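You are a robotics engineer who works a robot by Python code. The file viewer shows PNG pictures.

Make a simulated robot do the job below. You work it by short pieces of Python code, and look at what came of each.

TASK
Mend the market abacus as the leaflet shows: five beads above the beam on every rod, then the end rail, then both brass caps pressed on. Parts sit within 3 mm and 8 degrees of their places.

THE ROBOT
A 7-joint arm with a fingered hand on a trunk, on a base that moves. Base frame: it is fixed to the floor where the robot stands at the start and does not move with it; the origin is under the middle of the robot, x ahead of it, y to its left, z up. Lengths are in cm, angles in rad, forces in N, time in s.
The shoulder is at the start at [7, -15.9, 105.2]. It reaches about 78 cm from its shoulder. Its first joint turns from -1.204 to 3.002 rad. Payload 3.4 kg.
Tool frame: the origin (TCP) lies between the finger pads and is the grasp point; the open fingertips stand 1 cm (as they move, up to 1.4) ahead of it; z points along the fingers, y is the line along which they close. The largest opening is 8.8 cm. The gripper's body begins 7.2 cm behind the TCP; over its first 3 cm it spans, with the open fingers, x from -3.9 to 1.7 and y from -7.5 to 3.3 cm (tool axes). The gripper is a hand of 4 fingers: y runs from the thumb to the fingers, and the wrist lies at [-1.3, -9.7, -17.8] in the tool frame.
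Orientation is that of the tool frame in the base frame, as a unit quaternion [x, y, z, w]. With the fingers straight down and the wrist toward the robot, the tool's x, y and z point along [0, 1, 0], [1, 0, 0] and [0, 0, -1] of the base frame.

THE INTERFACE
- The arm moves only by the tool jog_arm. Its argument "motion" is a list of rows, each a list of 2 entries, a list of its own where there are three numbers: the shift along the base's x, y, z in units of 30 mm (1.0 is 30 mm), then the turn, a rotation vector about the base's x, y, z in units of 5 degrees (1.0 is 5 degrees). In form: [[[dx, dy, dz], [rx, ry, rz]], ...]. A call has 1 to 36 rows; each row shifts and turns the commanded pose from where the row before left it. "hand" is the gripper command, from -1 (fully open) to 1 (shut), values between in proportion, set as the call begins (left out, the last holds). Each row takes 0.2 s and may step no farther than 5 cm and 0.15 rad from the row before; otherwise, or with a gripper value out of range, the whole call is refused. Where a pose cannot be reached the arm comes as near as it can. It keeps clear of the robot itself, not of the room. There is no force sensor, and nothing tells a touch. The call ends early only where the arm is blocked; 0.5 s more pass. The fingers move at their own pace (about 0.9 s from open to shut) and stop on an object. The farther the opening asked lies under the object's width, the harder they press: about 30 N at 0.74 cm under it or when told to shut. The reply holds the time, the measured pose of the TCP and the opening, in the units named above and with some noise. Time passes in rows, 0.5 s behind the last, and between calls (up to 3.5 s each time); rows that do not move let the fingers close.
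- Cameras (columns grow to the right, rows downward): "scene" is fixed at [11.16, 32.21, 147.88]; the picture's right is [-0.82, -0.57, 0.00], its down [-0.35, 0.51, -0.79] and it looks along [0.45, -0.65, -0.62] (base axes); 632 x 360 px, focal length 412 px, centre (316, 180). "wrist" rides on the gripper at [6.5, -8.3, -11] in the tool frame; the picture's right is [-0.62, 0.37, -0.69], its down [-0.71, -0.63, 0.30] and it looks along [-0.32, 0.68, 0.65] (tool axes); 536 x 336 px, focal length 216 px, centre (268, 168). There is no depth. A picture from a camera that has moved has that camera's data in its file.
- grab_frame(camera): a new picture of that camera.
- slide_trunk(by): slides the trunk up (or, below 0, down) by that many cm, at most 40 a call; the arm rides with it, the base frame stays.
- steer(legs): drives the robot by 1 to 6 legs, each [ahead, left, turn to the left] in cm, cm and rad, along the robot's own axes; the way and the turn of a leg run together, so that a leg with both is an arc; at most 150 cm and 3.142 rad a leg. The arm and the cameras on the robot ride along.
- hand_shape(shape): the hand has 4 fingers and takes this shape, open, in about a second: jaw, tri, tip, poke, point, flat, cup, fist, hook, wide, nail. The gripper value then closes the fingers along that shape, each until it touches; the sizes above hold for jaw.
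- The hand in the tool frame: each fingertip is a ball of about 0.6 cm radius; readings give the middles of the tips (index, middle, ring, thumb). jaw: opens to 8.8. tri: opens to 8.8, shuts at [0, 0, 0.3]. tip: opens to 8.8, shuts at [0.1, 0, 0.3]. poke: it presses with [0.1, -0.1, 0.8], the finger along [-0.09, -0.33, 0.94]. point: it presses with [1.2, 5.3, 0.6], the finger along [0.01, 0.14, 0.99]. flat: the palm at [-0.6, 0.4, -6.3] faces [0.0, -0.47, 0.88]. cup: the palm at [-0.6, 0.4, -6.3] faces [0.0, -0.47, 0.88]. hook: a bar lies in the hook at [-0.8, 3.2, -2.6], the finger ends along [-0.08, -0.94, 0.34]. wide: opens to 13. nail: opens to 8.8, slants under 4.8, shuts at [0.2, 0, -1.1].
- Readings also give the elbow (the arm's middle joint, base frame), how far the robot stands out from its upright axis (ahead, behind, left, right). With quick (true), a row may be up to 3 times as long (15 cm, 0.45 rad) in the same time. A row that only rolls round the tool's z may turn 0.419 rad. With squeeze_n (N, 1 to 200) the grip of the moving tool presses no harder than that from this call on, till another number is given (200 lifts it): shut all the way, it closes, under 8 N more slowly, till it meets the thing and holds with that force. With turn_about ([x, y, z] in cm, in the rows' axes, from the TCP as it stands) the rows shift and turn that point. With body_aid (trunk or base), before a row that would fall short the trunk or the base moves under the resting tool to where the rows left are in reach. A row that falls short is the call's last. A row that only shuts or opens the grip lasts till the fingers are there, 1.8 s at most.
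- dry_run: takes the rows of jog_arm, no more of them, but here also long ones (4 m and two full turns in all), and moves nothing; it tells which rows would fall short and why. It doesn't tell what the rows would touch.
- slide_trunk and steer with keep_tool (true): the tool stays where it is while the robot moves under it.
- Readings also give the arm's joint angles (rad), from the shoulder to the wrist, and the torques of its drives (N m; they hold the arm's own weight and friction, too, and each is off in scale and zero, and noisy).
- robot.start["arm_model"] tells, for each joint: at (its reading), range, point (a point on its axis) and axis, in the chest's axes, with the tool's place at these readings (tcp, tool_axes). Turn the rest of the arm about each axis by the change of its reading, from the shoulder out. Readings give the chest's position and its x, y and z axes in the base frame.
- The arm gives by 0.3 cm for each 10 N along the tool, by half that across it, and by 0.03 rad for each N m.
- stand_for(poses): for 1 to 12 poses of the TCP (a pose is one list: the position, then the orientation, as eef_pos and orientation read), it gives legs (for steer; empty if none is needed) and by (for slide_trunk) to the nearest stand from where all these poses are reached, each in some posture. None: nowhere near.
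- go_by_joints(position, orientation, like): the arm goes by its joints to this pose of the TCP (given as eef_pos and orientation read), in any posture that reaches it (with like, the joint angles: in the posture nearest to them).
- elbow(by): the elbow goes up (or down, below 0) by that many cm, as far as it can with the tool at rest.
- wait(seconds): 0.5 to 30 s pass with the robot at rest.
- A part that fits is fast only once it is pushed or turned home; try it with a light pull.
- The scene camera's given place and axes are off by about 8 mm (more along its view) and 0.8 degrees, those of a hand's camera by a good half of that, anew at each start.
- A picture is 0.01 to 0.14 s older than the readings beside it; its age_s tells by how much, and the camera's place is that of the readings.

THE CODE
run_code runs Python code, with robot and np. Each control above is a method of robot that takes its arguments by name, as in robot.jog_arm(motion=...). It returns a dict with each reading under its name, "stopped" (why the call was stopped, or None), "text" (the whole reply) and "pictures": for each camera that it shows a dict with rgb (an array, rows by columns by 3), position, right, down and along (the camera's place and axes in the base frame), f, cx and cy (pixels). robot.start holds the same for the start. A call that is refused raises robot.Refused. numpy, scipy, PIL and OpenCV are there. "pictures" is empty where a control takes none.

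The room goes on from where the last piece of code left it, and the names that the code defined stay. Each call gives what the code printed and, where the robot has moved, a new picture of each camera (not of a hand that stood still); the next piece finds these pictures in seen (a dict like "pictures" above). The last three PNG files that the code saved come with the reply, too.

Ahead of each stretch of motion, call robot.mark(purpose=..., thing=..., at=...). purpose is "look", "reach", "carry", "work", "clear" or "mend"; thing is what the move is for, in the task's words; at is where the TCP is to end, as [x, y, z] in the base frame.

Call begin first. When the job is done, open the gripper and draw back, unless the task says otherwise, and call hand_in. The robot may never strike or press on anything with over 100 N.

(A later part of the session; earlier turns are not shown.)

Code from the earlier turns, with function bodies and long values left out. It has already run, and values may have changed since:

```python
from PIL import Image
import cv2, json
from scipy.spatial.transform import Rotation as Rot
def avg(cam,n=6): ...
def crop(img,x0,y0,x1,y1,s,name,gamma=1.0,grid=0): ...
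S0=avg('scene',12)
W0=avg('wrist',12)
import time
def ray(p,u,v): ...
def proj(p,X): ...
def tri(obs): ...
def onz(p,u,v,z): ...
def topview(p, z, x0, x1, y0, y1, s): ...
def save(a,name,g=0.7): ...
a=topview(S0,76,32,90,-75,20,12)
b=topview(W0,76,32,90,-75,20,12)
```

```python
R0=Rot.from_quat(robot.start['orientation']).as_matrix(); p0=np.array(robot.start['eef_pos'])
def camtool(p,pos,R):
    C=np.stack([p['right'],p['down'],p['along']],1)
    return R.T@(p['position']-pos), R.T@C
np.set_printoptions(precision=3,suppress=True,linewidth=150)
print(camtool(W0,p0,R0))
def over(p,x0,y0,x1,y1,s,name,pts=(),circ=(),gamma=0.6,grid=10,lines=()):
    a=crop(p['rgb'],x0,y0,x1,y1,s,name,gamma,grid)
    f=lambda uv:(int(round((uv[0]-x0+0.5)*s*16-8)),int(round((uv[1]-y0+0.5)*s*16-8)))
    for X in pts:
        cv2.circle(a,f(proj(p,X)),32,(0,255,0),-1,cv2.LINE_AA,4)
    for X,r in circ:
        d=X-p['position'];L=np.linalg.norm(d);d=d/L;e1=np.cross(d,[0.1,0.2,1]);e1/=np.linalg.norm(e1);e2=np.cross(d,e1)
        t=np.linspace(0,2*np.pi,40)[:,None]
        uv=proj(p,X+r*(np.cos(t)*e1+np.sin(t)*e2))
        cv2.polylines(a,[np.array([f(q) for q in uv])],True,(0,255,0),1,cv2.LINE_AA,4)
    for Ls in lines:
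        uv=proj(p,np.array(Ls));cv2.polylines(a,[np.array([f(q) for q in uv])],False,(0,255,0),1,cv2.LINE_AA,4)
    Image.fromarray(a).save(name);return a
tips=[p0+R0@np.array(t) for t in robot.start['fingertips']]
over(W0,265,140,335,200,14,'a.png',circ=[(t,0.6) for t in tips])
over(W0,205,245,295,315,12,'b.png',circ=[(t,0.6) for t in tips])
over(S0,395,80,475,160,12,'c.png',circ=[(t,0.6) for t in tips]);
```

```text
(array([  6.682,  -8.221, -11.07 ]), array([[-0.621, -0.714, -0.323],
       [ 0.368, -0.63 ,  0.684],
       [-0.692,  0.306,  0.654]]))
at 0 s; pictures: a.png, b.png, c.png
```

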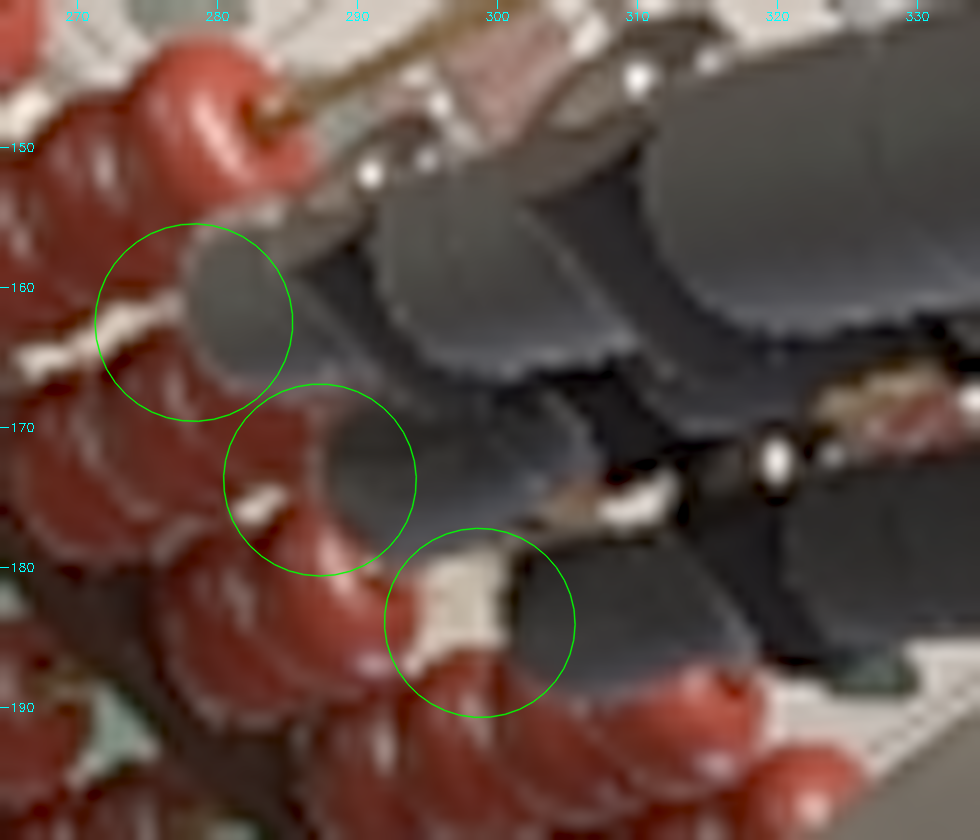

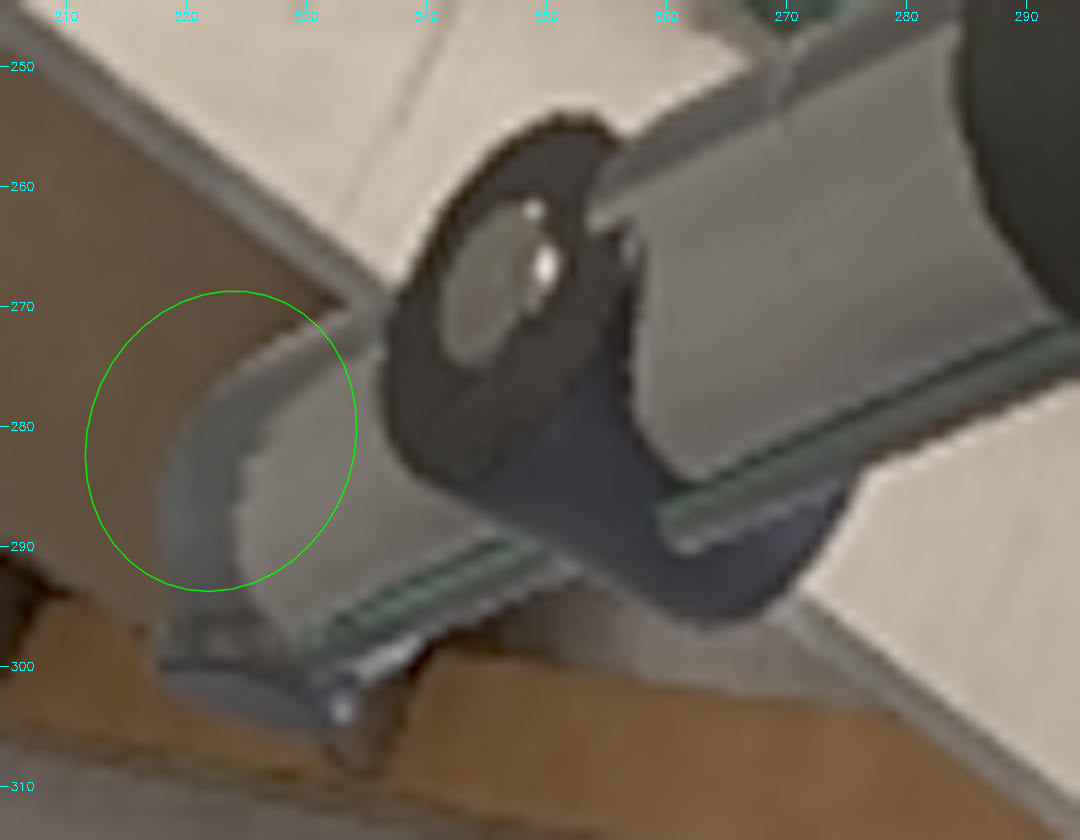

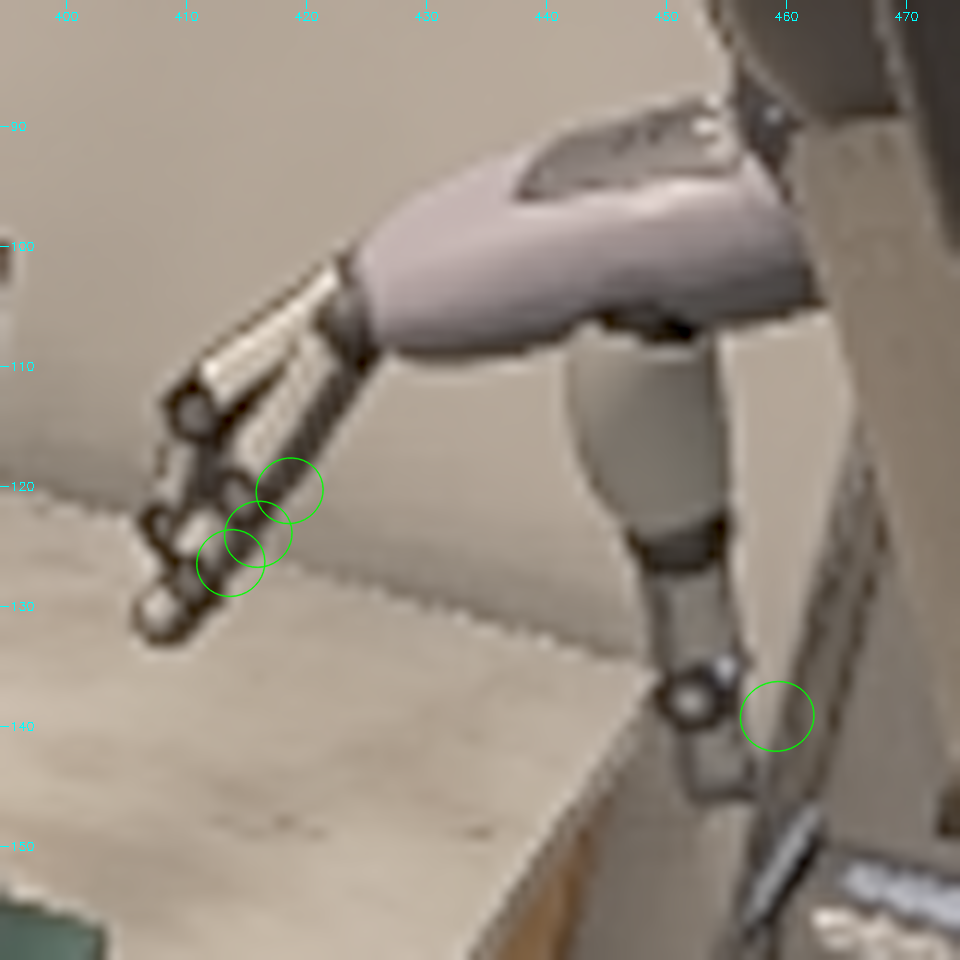

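```python
for i in range(3):
    r=robot.grab_frame(camera='wrist'); print({k:v for k,v in r.items() if k not in('pictures',)})
from scipy.optimize import least_squares
# frames: name -> picture dict (+kind); observations: (frame, point, u, v, sigma)
FR={'S0':dict(S0,kind='s'),'W0':dict(W0,kind='w')}
OB=[]
def ob(f,n,u,v,s=0.4):
    global OB
    OB=[o for o in OB if not(o[0]==f and o[1]==n)]; OB.append((f,n,u,v,s))
for n,a,b in [('t1',(287.3,212),(185.2,78.7)),('t2',(317,217),(172.2,104.8)),('t3',(298.2,198.9),(207.9,99.7)),('t4',(277.1,236),(141.7,46.5)),('t5',(320.8,255.4),(83.3,71.4)),('t6',(239.4,199.9),(209.2,47.7)),('t7',(249,196.9),(213.5,58)),('t8',(225.8,187.8),(227.3,47.6)),('t9',(222.2,183.5),(233.4,48.3)),
  ('h8',(293.4,271.1),(37,13.3)),('bA',(290.5,249.5),(96,28.6)),('bB',(314.2,277.3),(2.5,16.2)),('dL',(349.2,129.2),(282.3,71)),('r1',(354.5,130.7),(286.5,97.7)),('r2',(360.5,124.7),(300.5,116.3)),('r3',(366,119.3),(313.5,133.6)),('leafTL',(249.7,74.5),(353.5,24))]:
    ob('S0',n,*a);ob('W0',n,*b)
def Cm(p): return np.stack([p['right'],p['down'],p['along']],1)
def corr(p,c):
    C=Cm(p);u,_,vt=np.linalg.svd(C);C=u@vt
    q=dict(p);q['position']=p['position']+C@c[:3];C2=C@Rot.from_rotvec(c[3:6]).as_matrix()
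    q['right'],q['down'],q['along']=C2.T;return q
FIX=[('W0',tips[0],(284,161),1.5),('W0',tips[1],(294,173),1.5),('W0',tips[2],(307,183.3),1.5),('W0',tips[3],(228,288),3),('S0',tips[0],(408,130),0.7),('S0',tips[3],(454.5,143.5),0.7)]
names=sorted({o[1] for o in OB})
def res(x):
    cs,cw,zt=x[:6],x[6:12],x[12];X=dict(zip(names,x[13:].reshape(-1,3)))
    F={k:corr(p,cs if p['kind']=='s' else cw) for k,p in FR.items()}
    r=[cs[:3]/[0.6,0.6,0.9],cs[3:]/0.01,cw[:3]/0.4,cw[3:]/0.006]
    for f,n,u,v,s in OB: r.append((proj(F[f],X[n])-(u,v))/s)
    for f,T,uv,s in FIX: r.append((proj(F[f],T)-uv)/s)
    r.append([(X[n][2]-zt)/0.01 for n in names if n[0]=='t'])
    r.append([(X['r1'][2]-X['r2'][2])/0.01,(X['r1'][2]-X['r3'][2])/0.01])
    return np.concatenate(r)
x0=np.concatenate([np.zeros(12),[76]]+[tri([(FR[f],(u,v)) for f,m,u,v,s in OB if m==n])[0] for n in names])
sol=least_squares(res,x0);x=sol.x
print(sol.cost,x[:6],x[6:12],x[12]);print(np.round(sol.fun,1))
cov=np.linalg.inv(sol.jac.T@sol.jac);sd=np.sqrt(np.diag(cov));print(sd[:13])
for n,X,s in zip(names,x[13:].reshape(-1,3),sd[13:].reshape(-1,3)):print(n,X,s)
CS,CW=x[:6],x[6:12]
```

```text
{'stopped': None, 'text': 'taken', 'taken': ''}
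{'stopped': None, 'text': 'taken', 'taken': ''}
{'stopped': None, 'text': 'taken', 'taken': ''}
34.48037775446989 [ 0.457  0.373 -0.037  0.013  0.007 -0.005] [-0.475  0.152  0.852  0.004  0.001  0.009] 77.83053106460345
[ 0.8  0.6 -0.   1.3  0.7 -0.5 -1.2  0.4  2.1  0.7  0.1  1.4  0.2  0.3  0.2 -0.2 -0.  -0.  -0.   0.  -0.3  0.  -0.1  0.3 -0.8 -0.7 -0.7  0.7 -1.3
 -0.7 -0.6  0.9  0.   0.   0.  -0.   0.2 -0.2  0.1 -0.3  0.4 -0.1  0.2 -0.5  0.3 -0.2  0.1 -0.4  3.6  4.   2.4 -2.2 -0.8 -1.1 -0.7  0.5 -1.  -0.9
 -0.5  0.5 -0.  -0.1 -0.1  0.  -0.1 -1.1 -0.6  0.2 -0.2  0.1 -0.1  0.1  0.2  0.4  0.4 -0.2  0.1 -0.3 -0.2  0.   0.4  0.2 -0.1  0.  -0.8  0.2  0.6
  0.2  0.7  0.8 -1.2 -0.1 -0.   0.   0.   0.   0.1  0.  -0.  -0.  -0.  -0.   0. ]
[0.461 0.411 0.745 0.004 0.005 0.004 0.098 0.095 0.177 0.004 0.005 0.004 0.364]
bA [ 50.417 -17.221  79.959] [0.301 0.251 0.352]
bB [ 41.732 -13.83   79.91 ] [0.243 0.266 0.352]
dL [ 49.398 -38.831 100.536] [0.241 0.129 0.154]
h8 [ 46.136 -13.142  78.92 ] [0.277 0.275 0.367]
leafTL [ 81.45  -42.087 104.485] [0.55  0.252 0.189]
r1 [ 49.522 -41.621  98.866] [0.242 0.136 0.153]
r2 [ 49.64  -44.654  98.866] [0.247 0.149 0.153]
r3 [ 49.768 -47.678  98.866] [0.253 0.169 0.153]
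t1 [ 59.87  -28.449  77.83 ] [0.389 0.219 0.364]
t2 [ 52.7   -31.221  77.831] [0.317 0.197 0.364]
t3 [ 60.72  -34.178  77.831] [0.399 0.217 0.364]
t4 [ 56.846 -20.371  77.831] [0.361 0.246 0.364]
t5 [ 44.988 -21.169  77.831] [0.255 0.224 0.364]
t6 [ 73.075 -25.07   77.831] [0.533 0.265 0.364]
t7 [ 71.84  -27.468  77.83 ] [0.519 0.255 0.364]
t8 [ 79.559 -26.78   77.83 ] [0.608 0.281 0.365]
t9 [ 81.734 -27.609  77.83 ] [0.634 0.287 0.365]
at 0 s; pictures: none, as the robot has not moved
```

```python
ob('W0','h8',37,3.2)
sol=least_squares(res,x);x=sol.x
print(sol.cost,x[:6],x[6:12],x[12]);print(np.round(sol.fun,1))
for n,X in zip(names,x[13:].reshape(-1,3)):print(n,X)
CS,CW=x[:6],x[6:12];ZT=x[12]
Sc=corr(S0,CS);Wc=corr(W0,CW)
zb=dict(zip(names,x[13:].reshape(-1,3)))['bA'][2]
BH={'A':(290.5,249.5),'B':(314.2,277.3),'C':(283,309.8),'D':(254,323),'E':(242,290.9),'F':(201.7,290.3),'G':(221.9,258.5),'H':(170,255.4)}
BP={k:onz(Sc,*v,zb) for k,v in BH.items()}
for k in BP:print(k,BP[k])
print('caps',onz(Sc,229.3,222.5,ZT+1.6),onz(Sc,184.3,225.3,ZT+1.6))
print('tray',[onz(Sc,*q,ZT+1.2) for q in [(206.5,204.5),(133,262),(274,349),(336,265.5)]])
print('rail',[onz(Sc,*q,ZT+1.6) for q in [(209,228.6),(293.4,271.1)]])
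print('dR',onz(Sc,391,90.5,100.54))
a=topview(Sc,ZT+1.2,32,86,-26,14,20)
a=(255*(np.clip(a,0,255)/255)**0.7).astype(np.uint8).copy()
for X in range(35,86,5): cv2.putText(a,str(X),(0,int((86-X)*20)+4),0,0.5,(0,255,255),1)
for Y in range(-25,14,5): cv2.putText(a,str(Y),(int((14-Y)*20)-8,14),0,0.5,(0,255,255),1)
Image.fromarray(a).save('a.png')
def rows_to(d,rv,n): return [[list(np.array(d)/3/n),list(np.array(rv)/5/n)] for i in range(n)]
for tgt in [(61,-6,79.5),(71,-1,79.5),(76,-9.5,79.5),(42,-3,79.5),(50,-64,102),(50,-44.6,101)]:
    r=robot.dry_run(motion=rows_to(np.array(tgt)-p0,[0,0,0],12));print(tgt,r['text'])
```

```text
8.711116256202555 [ 0.167 -0.159  0.035  0.007  0.011 -0.005] [-0.5    0.169  0.824  0.005  0.001  0.004] 77.75879041512695
[ 0.3 -0.3  0.   0.7  1.1 -0.5 -1.2  0.4  2.1  0.8  0.2  0.6  0.3  0.4  0.4 -0.3  0.1  0.   0.1 -0.1 -0.4 -0.1 -0.2  0.4 -0.3 -0.1 -0.2  0.2 -0.4
 -0.1 -0.2  0.3  0.   0.3  0.2 -0.   0.2  0.   0.2 -0.3  0.3  0.1  0.3 -0.4  0.2 -0.   0.1 -0.2 -0.1 -0.1 -0.  -0.  -0.   0.   0.5  0.4  0.2 -0.2
  0.   0.2  0.1 -0.  -0.  -1.2 -0.5  0.1 -0.2 -0.1 -0.2  0.2  0.1  0.1  0.1 -0.1  0.1 -0.4 -0.3  0.  -0.1  0.1  0.5  0.1  0.   0.  -0.8  0.2  0.6
 -0.1  0.8  0.7 -1.1  0.  -0.  -0.   0.   0.   0.   0.  -0.  -0.  -0.  -0.   0. ]
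bA [ 50.324 -17.225  79.867]
bB [ 41.62  -13.857  79.813]
dL [ 49.353 -38.778 100.514]
h8 [ 46.225 -12.759  79.787]
leafTL [ 81.12  -41.88  104.471]
r1 [ 49.457 -41.565  98.867]
r2 [ 49.585 -44.595  98.867]
r3 [ 49.722 -47.616  98.867]
t1 [ 59.777 -28.438  77.759]
t2 [ 52.626 -31.229  77.759]
t3 [ 60.633 -34.164  77.759]
t4 [ 56.745 -20.369  77.759]
t5 [ 44.892 -21.197  77.759]
t6 [ 72.935 -25.033  77.759]
t7 [ 71.707 -27.431  77.759]
t8 [ 79.387 -26.728  77.758]
t9 [ 81.548 -27.551  77.759]
A [ 50.322 -17.224  79.867]
B [ 41.652 -13.837  79.867]
C [42.183 -3.987 79.867]
D [44.879  1.335 79.867]
E [51.622 -2.815 79.867]
F [58.344  1.645 79.867]
G [60.942 -6.699 79.867]
H [70.827 -0.936 79.867]
caps [ 67.873 -16.195  79.359] [75.953 -9.42  79.359]
tray [array([ 77.518, -18.013,  78.959]), array([76.69 ,  4.426, 78.959]), array([38.938,  2.888, 78.959]), array([ 39.979, -19.762,  78.959])]
rail [array([ 70.345, -11.959,  79.359]), array([ 46.428, -13.034,  79.359])]
dR [ 50.398 -62.239 100.54 ]
(61, -6, 79.5) every row is in reach
fingertips at the last pose, as now bent (base frame): [[65.9, -5.4, 79.4], [66.0, -6.8, 79.3], [66.0, -8.2, 79.6], [56.0, -5.9, 79.5]]
(71, -1, 79.5) would fall short: row 10, 11, 12 (row 10: the arm would meet the robot's body; short by 2.5 cm and 0.0 rad; another posture of the arm reaches the last pose; with body_aid the robot looks for a place from which the rows are in reach)
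fingertips at the last pose, as now bent (base frame): [[75.9, -0.4, 79.4], [76.0, -1.8, 79.3], [76.0, -3.2, 79.6], [66.0, -0.9, 79.5]]
(76, -9.5, 79.5) would fall short: row 12 (row 12: joint 7 at its end (1 is at the shoulder); short by 3.1 cm and 0.0 rad; no clear posture reaches the last pose from here; it does with the base 10.0 cm ahead and 0.0 to the left; with body_aid the robot looks for a place from which the rows are in reach)
fingertips at the last pose, as now bent (base frame): [[80.8, -8.9, 79.4], [80.9, -10.3, 79.3], [80.9, -11.7, 79.6], [70.9, -9.4, 79.5]]
(42, -3, 79.5) would fall short: row 6, 7, 8, 9, 12 (row 6: joint 4 at its end (1 is at the shoulder); short by 1.1 cm and 0.0 rad; another posture of the arm reaches the last pose; with body_aid the robot looks for a place from which the rows are in reach)
fingertips at the last pose, as now bent (base frame): [[46.9, -2.4, 79.4], [47.0, -3.8, 79.3], [47.0, -5.2, 79.6], [37.0, -2.9, 79.5]]
(50, -64, 102) would fall short: row 11, 12 (row 11: the arm is stretched; short by 1.7 cm and 0.0 rad; no clear posture reaches the last pose from here; it does with the base 7.1 cm ahead and -7.1 to the left; it does with the tool turned by [-0.367, -0.367, 0.0] rad about the base axes; with body_aid the robot looks for a place from which the rows are in reach)
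fingertips at the last pose, as now bent (base frame): [[54.9, -63.4, 101.8], [55.0, -64.8, 101.7], [55.0, -66.2, 102.0], [45.0, -63.9, 101.9]]
(50, -44.6, 101) every row is in reach
fingertips at the last pose, as now bent (base frame): [[54.9, -44.0, 100.9], [55.0, -45.4, 100.8], [55.0, -46.8, 101.1], [45.0, -44.5, 101.0]]
at 0 s; pictures: scene, wrist, a.png
```

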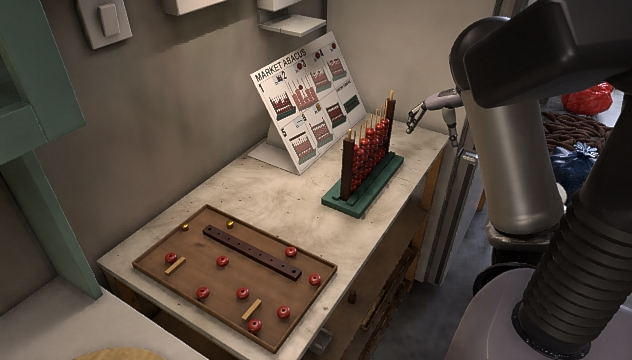

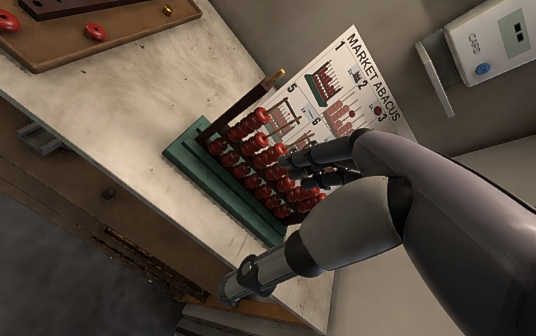

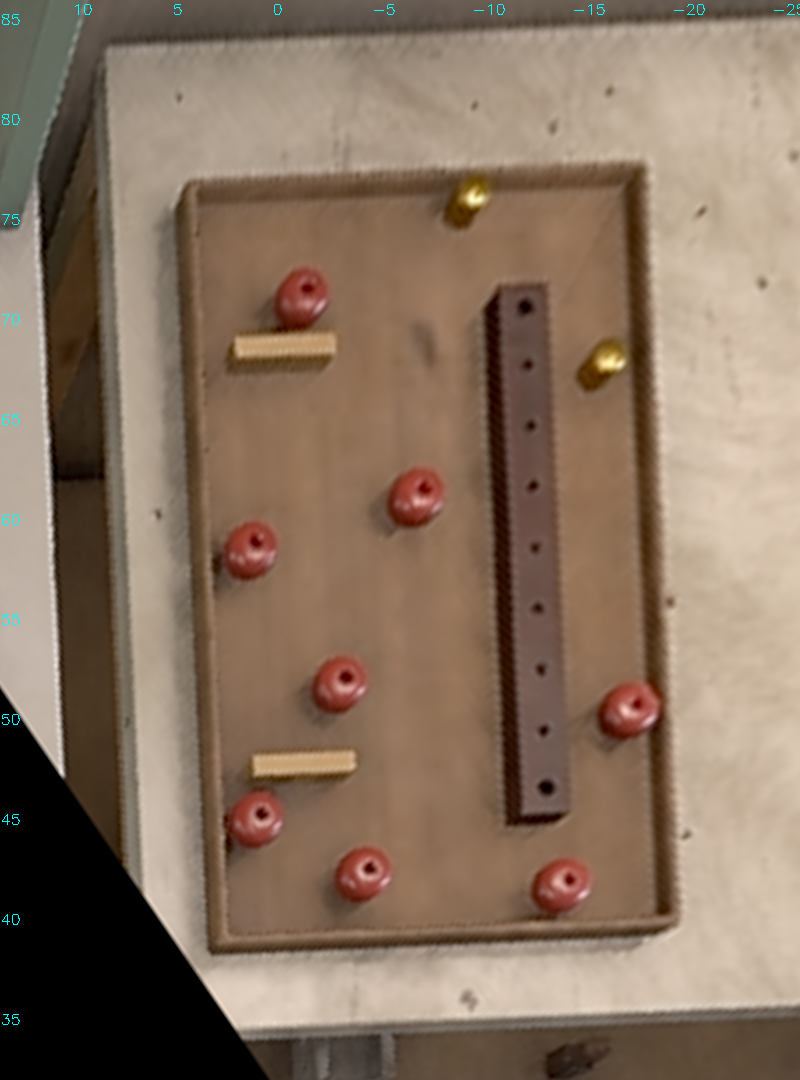

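```python
RD=np.array([[0,1,0],[1,0,0],[0,0,-1.]])
def Ry(yaw): return Rot.from_euler('z',yaw,degrees=True).as_matrix()@RD
def pose(p,yaw): return list(map(float,p))+list(map(float,Rot.from_matrix(Ry(yaw)).as_quat()))
def sf(L):
    try:
        r=robot.stand_for(poses=[pose(p,y) for p,y in L]);print(r['text'])
    except robot.Refused as e: print('ref',e)
beads=[((60.9,-6.7,79.5),0),((51.6,-2.8,79.5),30),((58.3,1.6,79.5),0),((42.2,-4,79.5),45),((50.3,-17.2,79.5),0),((41.6,-13.8,79.5),90)]
ab=[((49.6,-44.6,101),0),((50,-53.7,101),0)]
rail=[((58.2,-12.3,79.5),90),((49.9,-50.5,102),0)]
caps=[((67.6,-16,79.5),0),((75.7,-9.3,79.5),90),((50.4,-62.2,102),-20),((49.4,-38.8,102),0)]
sf(beads+ab);sf(beads+ab+rail);sf(rail+caps);sf(caps);sf(beads+ab[1:]+rail+caps[:3])
AM=robot.start['arm_model']
qa=np.array(AM['at']);Pt=np.array(AM['point']);Ax=np.array(AM['axis']);Ax/=np.linalg.norm(Ax,axis=1)[:,None];RG=np.array(AM['range'])
def fk(q):
    R=np.eye(3);t=np.zeros(3);pts=[]
    for i in range(7):
        pts.append(R@Pt[i]+t)
        Ri=Rot.from_rotvec(Ax[i]*(q[i]-qa[i])).as_matrix()
        t=t+R@(Pt[i]-Ri@Pt[i]);R=R@Ri
    return R@np.array(AM['tcp'])+t,R@np.array(AM['tool_axes']).T,pts
print(fk(qa)[:2])
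```

```text
legs: [[7.5, 0.0, 0.0]]
by: 10.0
legs: [[7.5, 0.0, 0.0]]
by: 10.0
legs: [[7.5, -30.0, 0.0], [0.0, 0.0, 1.571]]
by: 0.0
legs: [[7.5, -30.0, 0.0], [0.0, 0.0, 1.571]]
by: 0.0
legs: None
by: None
(array([ 32.46, -44.05,  -3.1 ]), array([[-0.001,  1.   ,  0.001],
       [ 1.   ,  0.001, -0.002],
       [-0.002,  0.001, -1.   ]]))
at 0 s; pictures: scene, wrist
```

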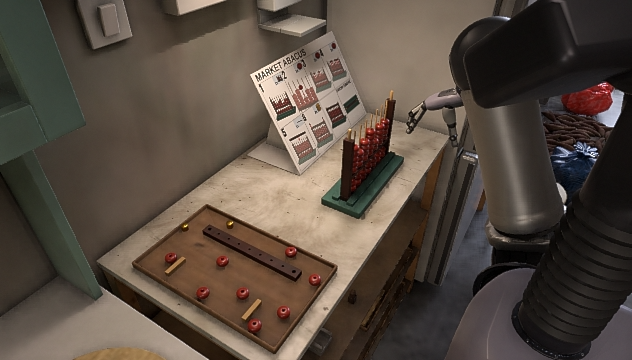

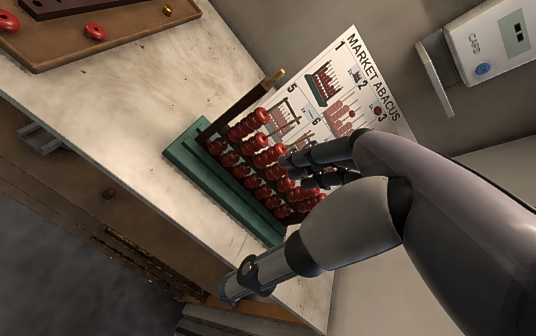

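```python
def skew(a): return np.array([[0,-a[2],a[1]],[a[2],0,-a[0]],[-a[1],a[0],0]])
KS=[skew(a) for a in Ax];KS2=[k@k for k in KS];TC=np.array(AM['tcp']);TA=np.array(AM['tool_axes']).T
u_,_,v_=np.linalg.svd(TA);TA=u_@v_
def fkj(q):
    R=np.eye(3);t=np.zeros(3);pts=np.zeros((7,3));ax=np.zeros((7,3))
    for i in range(7):
        pts[i]=R@Pt[i]+t;ax[i]=R@Ax[i];d=q[i]-qa[i]
        Ri=np.eye(3)+np.sin(d)*KS[i]+(1-np.cos(d))*KS2[i]
        t=t+R@(Pt[i]-Ri@Pt[i]);R=R@Ri
    p=R@TC+t
    return p,R@TA,np.vstack([np.cross(ax,p-pts).T,ax.T]),pts
def ik(p,R,q,it=60):
    q=q.copy()
    for k in range(it):
        pp,RR,J,pts=fkj(q);e=np.r_[(p-pp)/20,cv2.Rodrigues(R@RR.T)[0].ravel()];J[:3]/=20
        Ji=J.T@np.linalg.inv(J@J.T+1e-3*np.eye(6))
        lo=q-RG[:,0];hi=RG[:,1]-q
        g=0.15*(np.exp(-lo/0.35)-np.exp(-hi/0.35)) if k<it-8 else np.zeros(7)
        dq=Ji@e+(np.eye(7)-Ji@J)@g;m=np.abs(dq).max()
        q=np.clip(q+dq*min(1,0.3/(m+1e-9)),RG[:,0],RG[:,1])
    pp,RR,J,pts=fkj(q);err=np.linalg.norm(p-pp)+20*np.linalg.norm(cv2.Rodrigues(R@RR.T)[0])
    return q,err,pts
def tochest(st,p,R):
    Rz=Rot.from_euler('z',-st[2],degrees=True).as_matrix()
    return Rz@(np.array(p)-[st[0],st[1],105.19+st[3]]),Rz@R
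def marg(st,p,yaw,q0=qa):
    q,err,pts=ik(*tochest(st,p,Ry(yaw)),q0)
    m=np.minimum(q-RG[:,0],RG[:,1]-q); m[3]=min(m[3],q[3]-0.4)
    return (m.min() if err<0.1 else -err/10),q,pts
ALL=beads+ab+rail+caps
for st in [(0,0,0,0),(7.5,0,0,10),(8,-10,20,5),(8,-15,40,5),(8,-15,40,15),(8,-20,60,10),(8,-30,90,0),(8,-30,90,15)]:
    print(st,np.round([marg(st,p,y)[0] for p,y in ALL],2))
```

```text
(0, 0, 0, 0) [ 0.65  0.38  0.47  0.29  0.4   0.54  0.45  0.57  0.41  0.65  0.2  -1.56 -0.02  0.3 ]
(7.5, 0, 0, 10) [ 0.31  0.49  0.47  0.21  0.35  0.46  0.52  0.73  0.49  0.66  0.34 -0.93  0.7   0.38]
(8, -10, 20, 5) [ 0.23  0.29  0.21  0.01  0.06  0.12  0.35  0.64  0.65  0.57  0.36 -0.14  0.72  0.19]
(8, -15, 40, 5) [ 0.29  0.18  0.   -0.52 -0.33  0.01  0.26  0.52  0.63  0.48  0.51  0.37  0.54  0.1 ]
(8, -15, 40, 15) [ 0.48  0.42  0.41  0.21  0.23  0.27  0.21  0.55  0.85  0.42  0.63 -0.13  0.69  0.03]
(8, -20, 60, 10) [0.46 0.23 0.2  0.01 0.03 0.08 0.21 0.29 0.65 0.36 0.6  0.4  0.32 0.03]
(8, -30, 90, 0) [ 0.37  0.11  0.48 -1.27 -1.07 -0.54 -0.68 -0.87  0.55 -1.4   0.51  0.5   0.03 -0.14]
(8, -30, 90, 15) [ 0.66  0.42  0.64  0.21  0.22  0.26  0.19  0.18  0.83  0.16  0.79 -1.01  0.4   0.01]
at 0 s; pictures: none, as the robot has not moved
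```

```python
from scipy.interpolate import CubicSpline, PchipInterpolator
CMD={'p':np.array([32.5,-44.31,101.99]),'R':Ry(0)}
LOG=[]
def hv(w): return float(np.clip(1-2*w/8.8,-1,1))
def plan(vias,R1=None,vmax=4.0,acc=1.2,rmax=0.11,rad=3.0,rspan=(0,1),p0=None,R0=None):
    """rows along a corner-rounded polyline with eased speed"""
    p0=CMD['p'] if p0 is None else p0;R0=CMD['R'] if R0 is None else R0
    R1=R0 if R1 is None else R1
    V=[np.array(p0,float)]+[np.array(v,float) for v in vias]
    pts=[V[0]]
    for i in range(1,len(V)-1):
        a,b=V[i-1]-V[i],V[i+1]-V[i];la,lb=np.linalg.norm(a),np.linalg.norm(b)
        rr=rad[i-1] if np.ndim(rad) else rad
        A=V[i]+a/la*min(rr,la*(0.8 if i==1 else 0.5));B=V[i]+b/lb*min(rr,lb*(0.8 if i==len(V)-2 else 0.5))
        for t in np.linspace(0,1,15): pts.append((1-t)**2*A+2*t*(1-t)*V[i]+t*t*B)
    pts.append(V[-1]);pts=np.array(pts)
    s=np.r_[0,np.cumsum(np.linalg.norm(np.diff(pts,axis=0),axis=1))];L=s[-1]
    rv=Rot.from_matrix(R1@R0.T).as_rotvec();ang=np.linalg.norm(rv)
    for n in range(1,200):
        k=np.arange(n);v=np.minimum(vmax,acc*np.minimum(k+0.7,n-k-0.3))
        if v.sum()<L: continue
        f=np.r_[0,np.cumsum(v)]/v.sum()
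        g=np.clip((f-rspan[0])/(rspan[1]-rspan[0]),0,1)
        if ang*np.diff(g).max()<=rmax: break
    Pp=np.stack([np.interp(f*L,s,pts[:,j]) for j in range(3)],1) if L>1e-9 else np.tile(V[0],(n+1,1))
    rows=[[[float(a) for a in (Pp[i+1]-Pp[i])/3],[float(a) for a in np.degrees(rv*(g[i+1]-g[i]))/5]] for i in range(n)]
    return rows,V[-1],R1
def show(r):
    R=Rot.from_quat(r['orientation']).as_matrix()
    print('t',r['time'],'pos',r['eef_pos'],'err',np.array(r['eef_pos'])-CMD['p'],'rot err deg',np.degrees(Rot.from_matrix(R@CMD['R'].T).as_rotvec()),'w',r['width'],'stopped',r['stopped'])
    print('  tips',r['fingertips'],'q',r['joint angles'],'tau',r['joint torques'],'chest',r['chest position'])
def dry(*a,**k):
    rows,p,R=plan(*a,**k);t=robot.dry_run(motion=rows)['text'].split('\nfingertips')[0];print(len(rows),'rows:',t);return t.startswith('every')
def go(vias,R1=None,hand=None,squeeze=None,check=True,extra=0,**k):
    rows,p,R=plan(vias,R1,**k)
    if check:
        t=robot.dry_run(motion=rows)['text']
        if not t.startswith('every'): raise RuntimeError(t)
    kw={}
    if hand is not None: kw['hand']=hand
    if squeeze is not None: kw['squeeze_n']=squeeze
    r=robot.jog_arm(motion=rows+[[[0,0,0],[0,0,0]]]*extra,**kw)
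    CMD['p']=p;CMD['R']=R;LOG.append(r);show(r);return r
def snap(name,r=None,n=6,scene=False):
    r=LOG[-1] if r is None else r
    p=avg('wrist',n);p['kind']='w';p['r']=r;p['cmd']=(CMD['p'].copy(),CMD['R'].copy());FR[name]=p
    print(name,'cam in tool',camtool(p,np.array(r['eef_pos']),Rot.from_quat(r['orientation']).as_matrix())[0],'vs cmd',camtool(p,CMD['p'],CMD['R'])[0])
    if scene:
        s=avg('scene',n);s['kind']='s';FR['S'+name[1:]]=s
    return p
tg=[60.0,-7.6,91]
if dry([(43,-28,100),tg],rad=15):
    robot.mark(purpose='reach',thing='bead',at=[60.9,-6.7,79.5])
    r=robot.hand_shape(shape='tri');print(r['text'])
    r=go([(43,-28,100),tg],hand=hv(4.2),rad=15)
    print(r['text'],r['pictures'].keys())
    snap('W1',scene=True)
```

```text
15 rows: would fall short: row 13 (row 13: the arm would meet the robot's body; short by 3.1 cm and 0.0 rad; another posture of the arm reaches the last pose; with body_aid the robot looks for a place from which the rows are in reach)
at 0 s; pictures: scene, wrist
```

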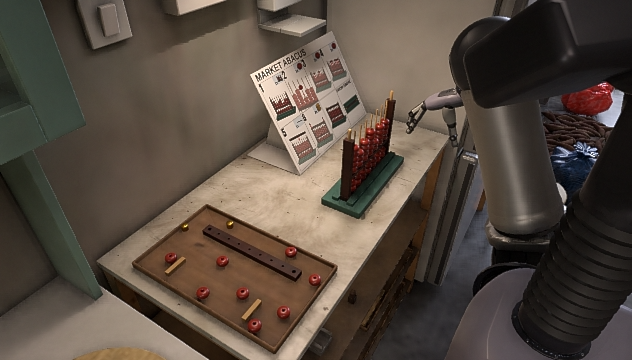

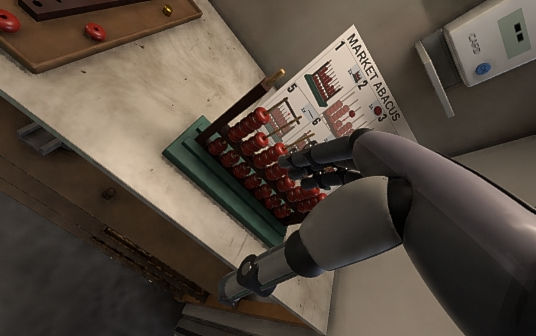

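```python
def dryseq(seq,st=(0,0,0,0),cur=(0,0,0,0),p0=None,R0=None,verbose=True):
    p=CMD['p'] if p0 is None else p0;R=CMD['R'] if R0 is None else R0
    Rc=Rot.from_euler('z',cur[2],degrees=True).as_matrix()
    rows=[]
    for P_,yaw in seq:
        pc,Rr=tochest(st,P_,Ry(yaw) if np.ndim(yaw)==0 else yaw);pw=Rc@pc+[cur[0],cur[1],105.19+cur[3]];Rw=Rc@Rr
        rows.append([[float(a) for a in (pw-p)/3],[float(a) for a in np.degrees(Rot.from_matrix(Rw@R.T).as_rotvec())/5]]);p,R=pw,Rw
    try: t=robot.dry_run(motion=rows)['text'].split('\nfingertips')[0]
    except robot.Refused as e: t='REF '+str(e)
    return t.replace('with body_aid the robot looks for a place from which the rows are in reach','').replace('(1 is at the shoulder)','')
def cyc(b,yb,rod,yr=0):
    b=np.array(b);r=np.array([49.4+0.13*(rod-1),-41.6-3*(rod-1),103])
    return [((b[0],b[1]-3,92),yb),((b[0],b[1],79.5),yb),((b[0],b[1],90),yb),((50,-33,104),yr),(r,yr),(r-[0,0,4],yr),(r,yr),((50,-33,104),yr)]
for st in [(0,0,0,0),(0,0,0,10),(0,0,0,16),(7.5,0,0,10),(3,0,20,10),(5,-5,30,15)]:
    print(st)
    for nm,b,yb in [('G',BP['G'],0),('G',BP['G'],30),('F',BP['F'],0),('E',BP['E'],35),('C',BP['C'],60),('A',BP['A'],0),('B',BP['B'],90),('H',BP['H'],90)]:
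        print('  ',nm,yb,dryseq([((43,-28,102),0)]+cyc(b,yb,5),st)[:150])
```

```text
(0, 0, 0, 0)
   G 0 would fall short: row 1, 2 (row 1: the arm would meet the robot's body; short by 3.6 cm and 0.0 rad; another posture of the arm reaches the last pose;
   G 30 would fall short: row 1 (row 1: the arm would meet the robot's body; short by 3.6 cm and 0.0 rad; another posture of the arm reaches the last pose; )
   F 0 would fall short: row 1, 2, 3, 4, 5 (row 1: the arm would meet the robot's body; short by 3.6 cm and 0.0 rad; another posture of the arm reaches the l
   E 35 would fall short: row 1 (row 1: the arm would meet the robot's body; short by 3.6 cm and 0.0 rad; another posture of the arm reaches the last pose; )
   C 60 would fall short: row 1 (row 1: the arm would meet the robot's body; short by 3.6 cm and 0.0 rad; another posture of the arm reaches the last pose; )
   A 0 would fall short: row 1 (row 1: the arm would meet the robot's body; short by 3.6 cm and 0.0 rad; another posture of the arm reaches the last pose; )
   B 90 would fall short: row 1 (row 1: the arm would meet the robot's body; short by 3.6 cm and 0.0 rad; another posture of the arm reaches the last pose; )
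   H 90 would fall short: row 1, 2, 3, 4, 5 (row 1: the arm would meet the robot's body; short by 3.6 cm and 0.0 rad; another posture of the arm reaches the l
(0, 0, 0, 10)
   G 0 every row is in reach
   G 30 every row is in reach
   F 0 would fall short: row 2 (row 2: the arm would meet the robot's body; short by 9.0 cm and 0.0 rad; another posture of the arm reaches the last pose; )
   E 35 every row is in reach
   C 60 every row is in reach
   A 0 every row is in reach
   B 90 every row is in reach
   H 90 would fall short: row 2, 3, 4, 5 (row 2: the arm is stretched; short by 6.7 cm and 0.279 rad; another posture of the arm reaches the last pose; )
(0, 0, 0, 16)
   G 0 every row is in reach
   G 30 every row is in reach
   F 0 would fall short: row 2 (row 2: the arm would meet the robot's body; short by 10.1 cm and 0.0 rad; another posture of the arm reaches the last pose; )
   E 35 every row is in reach
   C 60 every row is in reach
   A 0 every row is in reach
   B 90 every row is in reach
   H 90 would fall short: row 2, 3, 4, 5 (row 2: the arm is stretched; short by 7.4 cm and 0.297 rad; another posture of the arm reaches the last pose; )
(7.5, 0, 0, 10)
   G 0 would fall short: row 3 (row 3: the arm would meet the robot's body; short by 12.6 cm and 0.0 rad; another posture of the arm reaches the last pose; )
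   G 30 every row is in reach
   F 0 would fall short: row 2 (row 2: the arm would meet the robot's body; short by 13.7 cm and 0.0 rad; another posture of the arm reaches the last pose; )
   E 35 would fall short: row 5 (row 5: joint 1 at its end ; short by 10.6 cm and 0.192 rad; another posture of the arm reaches the last pose; )
   C 60 would fall short: row 2, 3 (row 2: joint 4 at its end ; short by 21.2 cm and 0.942 rad; another posture of the arm reaches the last pose; )
   A 0 every row is in reach
   B 90 every row is in reach
   H 90 would fall short: row 2, 3, 4 (row 2: the arm is stretched; short by 0.3 cm and 0.017 rad; another posture of the arm reaches the last pose; )
(3, 0, 20, 10)
   G 0 every row is in reach
   G 30 every row is in reach
   F 0 every row is in reach
   E 35 every row is in reach
   C 60 would fall short: row 2 (row 2: joint 4 at its end ; short by 15.5 cm and 0.681 rad; another posture of the arm reaches the last pose; )
   A 0 every row is in reach
   B 90 every row is in reach
   H 90 would fall short: row 3, 4 (row 3: the arm is stretched; short by 8.5 cm and 0.0 rad; another posture of the arm reaches the last pose; )
(5, -5, 30, 15)
   G 0 would fall short: row 1, 2 (row 1: joint 4 at its end ; short by 4.5 cm and 0.122 rad; another posture of the arm reaches the last pose; )
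   G 30 would fall short: row 1, 2 (row 1: joint 4 at its end ; short by 4.5 cm and 0.122 rad; another posture of the arm reaches the last pose; )
   F 0 would fall short: row 1, 2, 3 (row 1: joint 4 at its end ; short by 4.5 cm and 0.122 rad; another posture of the arm reaches the last pose; )
   E 35 would fall short: row 1, 2, 3 (row 1: joint 4 at its end ; short by 4.5 cm and 0.122 rad; another posture of the arm reaches the last pose; )
   C 60 would fall short: row 1, 2, 3, 4, 5 (row 1: joint 4 at its end ; short by 4.5 cm and 0.122 rad; another posture of the arm reaches the last pose; )
   A 0 would fall short: row 1, 2, 3 (row 1: joint 4 at its end ; short by 4.5 cm and 0.122 rad; another posture of the arm reaches the last pose; )
   B 90 would fall short: row 1, 2 (row 1: joint 4 at its end ; short by 4.5 cm and 0.122 rad; another posture of the arm reaches the last pose; )
   H 90 would fall short: row 1, 2, 3 (row 1: joint 4 at its end ; short by 4.5 cm and 0.122 rad; another posture of the arm reaches the last pose; )
at 0 s; pictures: scene, wrist
```

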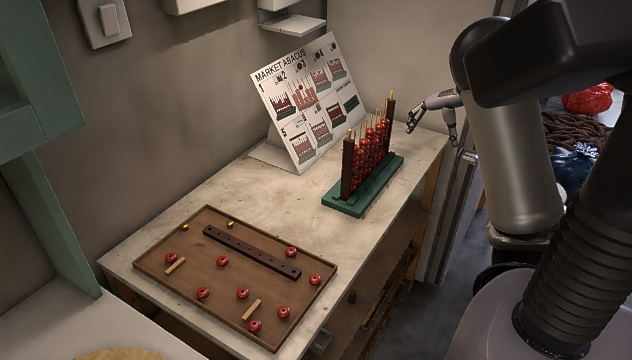

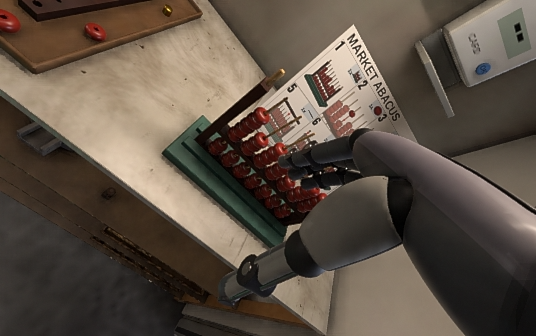

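```python
t0=time.time()
def cyc(b,yb,rod,yr=0):
    b=np.array(b);r=np.array([49.4+0.13*(rod-1),-41.6-3*(rod-1),103])
    mid=((b[0]+52)/2,(b[1]-33)/2,98)
    return [(mid,yb/2),((b[0],b[1]-1,88),yb),((b[0],b[1],79.5),yb),((b[0],b[1],88),yb),(mid,yb/2),((52,-33,104),yr),(r,yr),(r-[0,0,4],yr),(r,yr),((52,-33,104),yr)]
for st in [(0,0,10,12),(0,0,15,16),(0,0,20,12),(0,0,25,16),(0,5,10,12),(0,8,0,12),(0,-8,35,16),(4,-10,40,16)]:
    print(st)
    for nm,b,yb in [('G',BP['G'],15),('F',BP['F'],0),('E',BP['E'],35),('C',BP['C'],50),('A',BP['A'],0),('B',BP['B'],90),('H',BP['H'],80),('rail',(58.2,-12.3),90)]:
        t=dryseq([((44,-42,100),-10),((52,-33,104),0)]+cyc(b,yb,5),st)
        if not t.startswith('every'):print('  ',nm,yb,t[17:130])
print(time.time()-t0)
```

```text
(0, 0, 10, 12)
   F 0  row 4 (row 4: the arm would meet the robot's body; short by 6.8 cm and 0.0 rad; another posture of the arm reach
   H 80  row 4, 5, 6, 7 (row 4: the arm is stretched; short by 4.7 cm and 0.157 rad; another posture of the arm reaches t
(0, 0, 15, 16)
   H 80  row 4, 5, 6, 7 (row 4: the arm is stretched; short by 4.1 cm and 0.14 rad; another posture of the arm reaches th
(0, 0, 20, 12)
   F 0  row 8 (row 8: joint 1 at its end ; short by 9.2 cm and 0.0 rad; another posture of the arm reaches the last pose
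   H 80  row 4, 5, 6 (row 4: the arm is stretched; short by 2.0 cm and 0.07 rad; another posture of the arm reaches the l
(0, 0, 25, 16)
   H 80  row 4, 5, 6 (row 4: the arm is stretched; short by 2.0 cm and 0.07 rad; another posture of the arm reaches the l
(0, 5, 10, 12)
   H 80  row 4, 5, 6, 7 (row 4: the arm is stretched; short by 5.0 cm and 0.175 rad; another posture of the arm reaches t
(0, 8, 0, 12)
   F 0  row 4 (row 4: the arm would meet the robot's body; short by 1.6 cm and 0.0 rad; another posture of the arm reach
   H 80  row 4, 5, 6, 7 (row 4: the arm is stretched; short by 8.8 cm and 0.297 rad; another posture of the arm reaches t
(0, -8, 35, 16)
   H 80  row 4, 5, 6 (row 4: the arm is stretched; short by 0.4 cm and 0.017 rad; another posture of the arm reaches the 
(4, -10, 40, 16)
   C 50  row 3, 4, 5, 6, 7, 8 (row 3: joint 4 at its end ; short by 6.7 cm and 0.175 rad; another posture of the arm reac
26.080607891082764
at 0 s; pictures: scene, wrist
```

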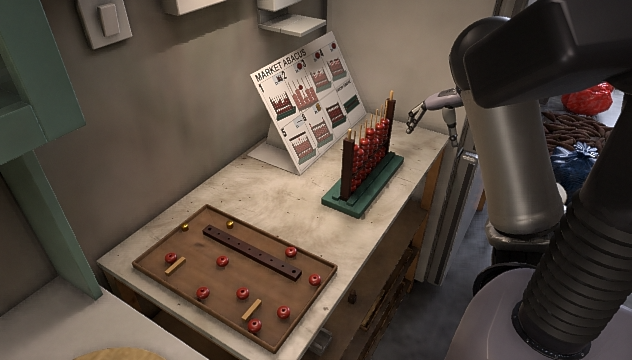

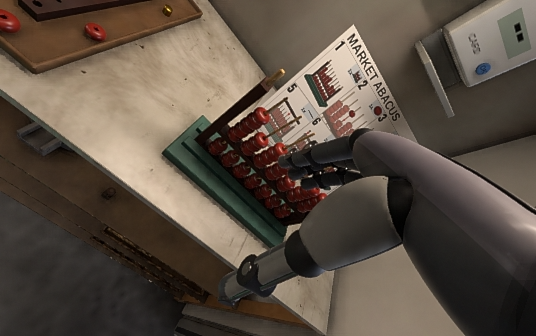

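```python
robot.mark(purpose='reach',thing='bead',at=[60.9,-6.7,79.5])
r=robot.slide_trunk(by=15);print(r['text'])
r=robot.steer(legs=[[0,0,0.436]]);print(r['text']);LOG.append(r)
CMD['p']=np.array(r['eef_pos']);CMD['R']=Rot.from_quat(r['orientation']).as_matrix()
r=robot.hand_shape(shape='tri');print(r['text']);LOG.append(r)
snap('W1',scene=True);
```

```text
time: 2.3
eef_pos: [32.54, -44.36, 116.84]
orientation: [0.707, 0.707, 0.001, -0.001]
width: 8.78
shape: jaw
fingertips: [[0.48, 4.93, 0.16], [-0.89, 4.98, 0.24], [-2.3, 5.01, 0.01], [0.01, -4.99, 0.12]]
joint angles: [2.674, -0.023, -1.326, 1.962, -1.932, 1.204, 1.328]
joint torques: [8.88, -4.89, -1.61, -4.01, 0.35, 0.29, 0.09]
elbow: [20.24, -17.9, 144.86]
trunk travel left (down, up): [-82.5, 1.5]
robot x, y, heading: [-0.06, 0.32, -0.005]
stands out: [38.9, 22.5, 22.6, 50.0]
chest position: [-0.02, -0.09, 120.0]
chest axes: [[1.0, 0.0, -0.0001], [0.0, 1.0, 0.0014], [0.0001, -0.0014, 1.0]]
time: 3.9
eef_pos: [48.31, -26.23, 116.89]
orientation: [0.536, 0.844, 0.0, -0.001]
width: 8.78
shape: jaw
fingertips: [[0.48, 4.93, 0.16], [-0.89, 4.98, 0.24], [-2.3, 5.01, 0.01], [0.01, -4.99, 0.12]]
joint angles: [2.674, -0.024, -1.328, 1.958, -1.934, 1.206, 1.332]
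joint torques: [8.7, -4.34, -1.53, -3.92, 0.49, 0.18, 0.0]
elbow: [26.01, -7.81, 144.74]
trunk travel left (down, up): [-82.3, 1.7]
robot x, y, heading: [-0.25, 0.2, 0.437]
stands out: [39.0, 25.6, 26.3, 49.9]
chest position: [0.09, -0.11, 120.1]
chest axes: [[0.9051, 0.4252, -0.0005], [-0.4252, 0.9051, 0.0011], [0.001, -0.0008, 1.0]]
time: 4.8
eef_pos: [48.26, -26.28, 116.91]
orientation: [0.536, 0.844, 0.0, -0.001]
width: 8.61
shape: tri
fingertips: [[0.72, 4.89, 0.24], [-0.68, 5.01, 0.28], [-2.13, -0.58, -4.28], [0.01, -4.99, 0.12]]
joint angles: [2.674, -0.024, -1.328, 1.96, -1.932, 1.206, 1.332]
joint torques: [8.46, -5.44, -1.25, -3.87, 0.44, 0.18, 0.01]
elbow: [26.01, -7.81, 144.74]
trunk travel left (down, up): [-82.3, 1.7]
robot x, y, heading: [-0.25, 0.2, 0.437]
stands out: [38.9, 25.6, 26.3, 49.9]
chest position: [0.06, -0.15, 120.1]
chest axes: [[0.9052, 0.4251, -0.0001], [-0.4251, 0.9052, 0.0014], [0.0007, -0.0012, 1.0]]
W1 cam in tool [  6.682  -8.151 -11.07 ] vs cmd [  6.658  -8.218 -11.09 ]
at 5 s; pictures: scene, wrist
```

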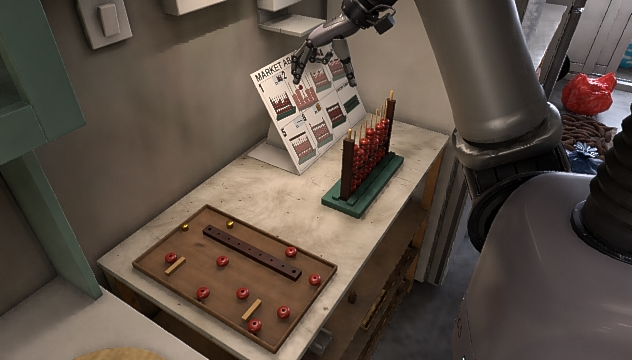

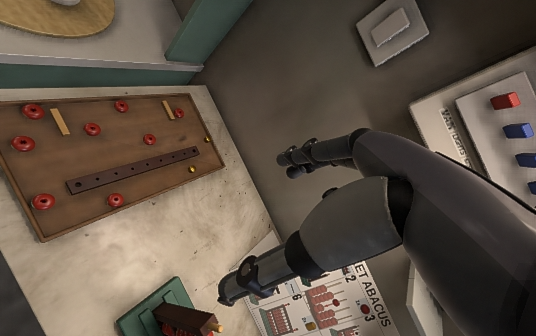

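```python
PTS=dict(zip(names,x[13:].reshape(-1,3)))
DF={}
def cam(f):
    p=FR[f]
    if p['kind']=='s': return corr(p,CS)
    return corr(corr(p,CW),DF.get(f,np.zeros(6)))
def blob(p,uv,rad=3,search=3,ch=None,sign=1):
    g=np.asarray(p['rgb'],float);g=g.mean(2) if ch is None else g[...,ch]
    g=g*sign
    H,Wd=g.shape;u,v=int(round(uv[0])),int(round(uv[1]));m=rad+search+1
    if u<m or v<m or u>=Wd-m or v>=H-m: return None
    if search:
        d=cv2.GaussianBlur(g,(0,0),rad*0.3)-cv2.GaussianBlur(g,(0,0),rad*0.8)
        w=d[v-search:v+search+1,u-search:u+search+1];j,i=np.unravel_index(w.argmin(),w.shape);u,v=u-search+i,v-search+j
    Y,X=np.mgrid[-rad:rad+1,-rad:rad+1];w=g[v-rad:v+rad+1,u-rad:u+rad+1]
    def f(a):
        dx,dy=X-a[0],Y-a[1];q=(a[2]*dx+a[3]*dy)**2+(a[4]*dy)**2
        return (a[5]+a[6]*X+a[7]*Y-a[8]*np.exp(-0.5*q)-w).ravel()
    s=least_squares(f,[0,0,3/rad,0,3/rad,np.median(w),0,0,np.median(w)-w.min()])
    a=s.x
    if max(abs(a[0]),abs(a[1]))>2: return None
    return np.array([u+a[0],v+a[1]]),a[8],np.sqrt(np.mean(s.fun**2))
for i in range(9): PTS['h%d'%i]=np.array([70.0,-11.68,79.79])+(PTS['h8']-[70.0,-11.68,79.79])*([0,2.8,5.8,8.8,11.8,14.8,17.8,20.8,23.6][i]/23.6)
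for k in BP: PTS['b'+k]=BP[k]
c=cam('W1')
over(c,0,85,150,250,7,'a.png',pts=list(PTS.values()),gamma=0.7)
over(c,120,85,280,250,7,'b.png',pts=list(PTS.values()),gamma=0.7)
over(c,100,230,400,336,4,'c.png',pts=list(PTS.values()),gamma=0.7);
```

```text
at 5 s; pictures: a.png, b.png, c.png
```

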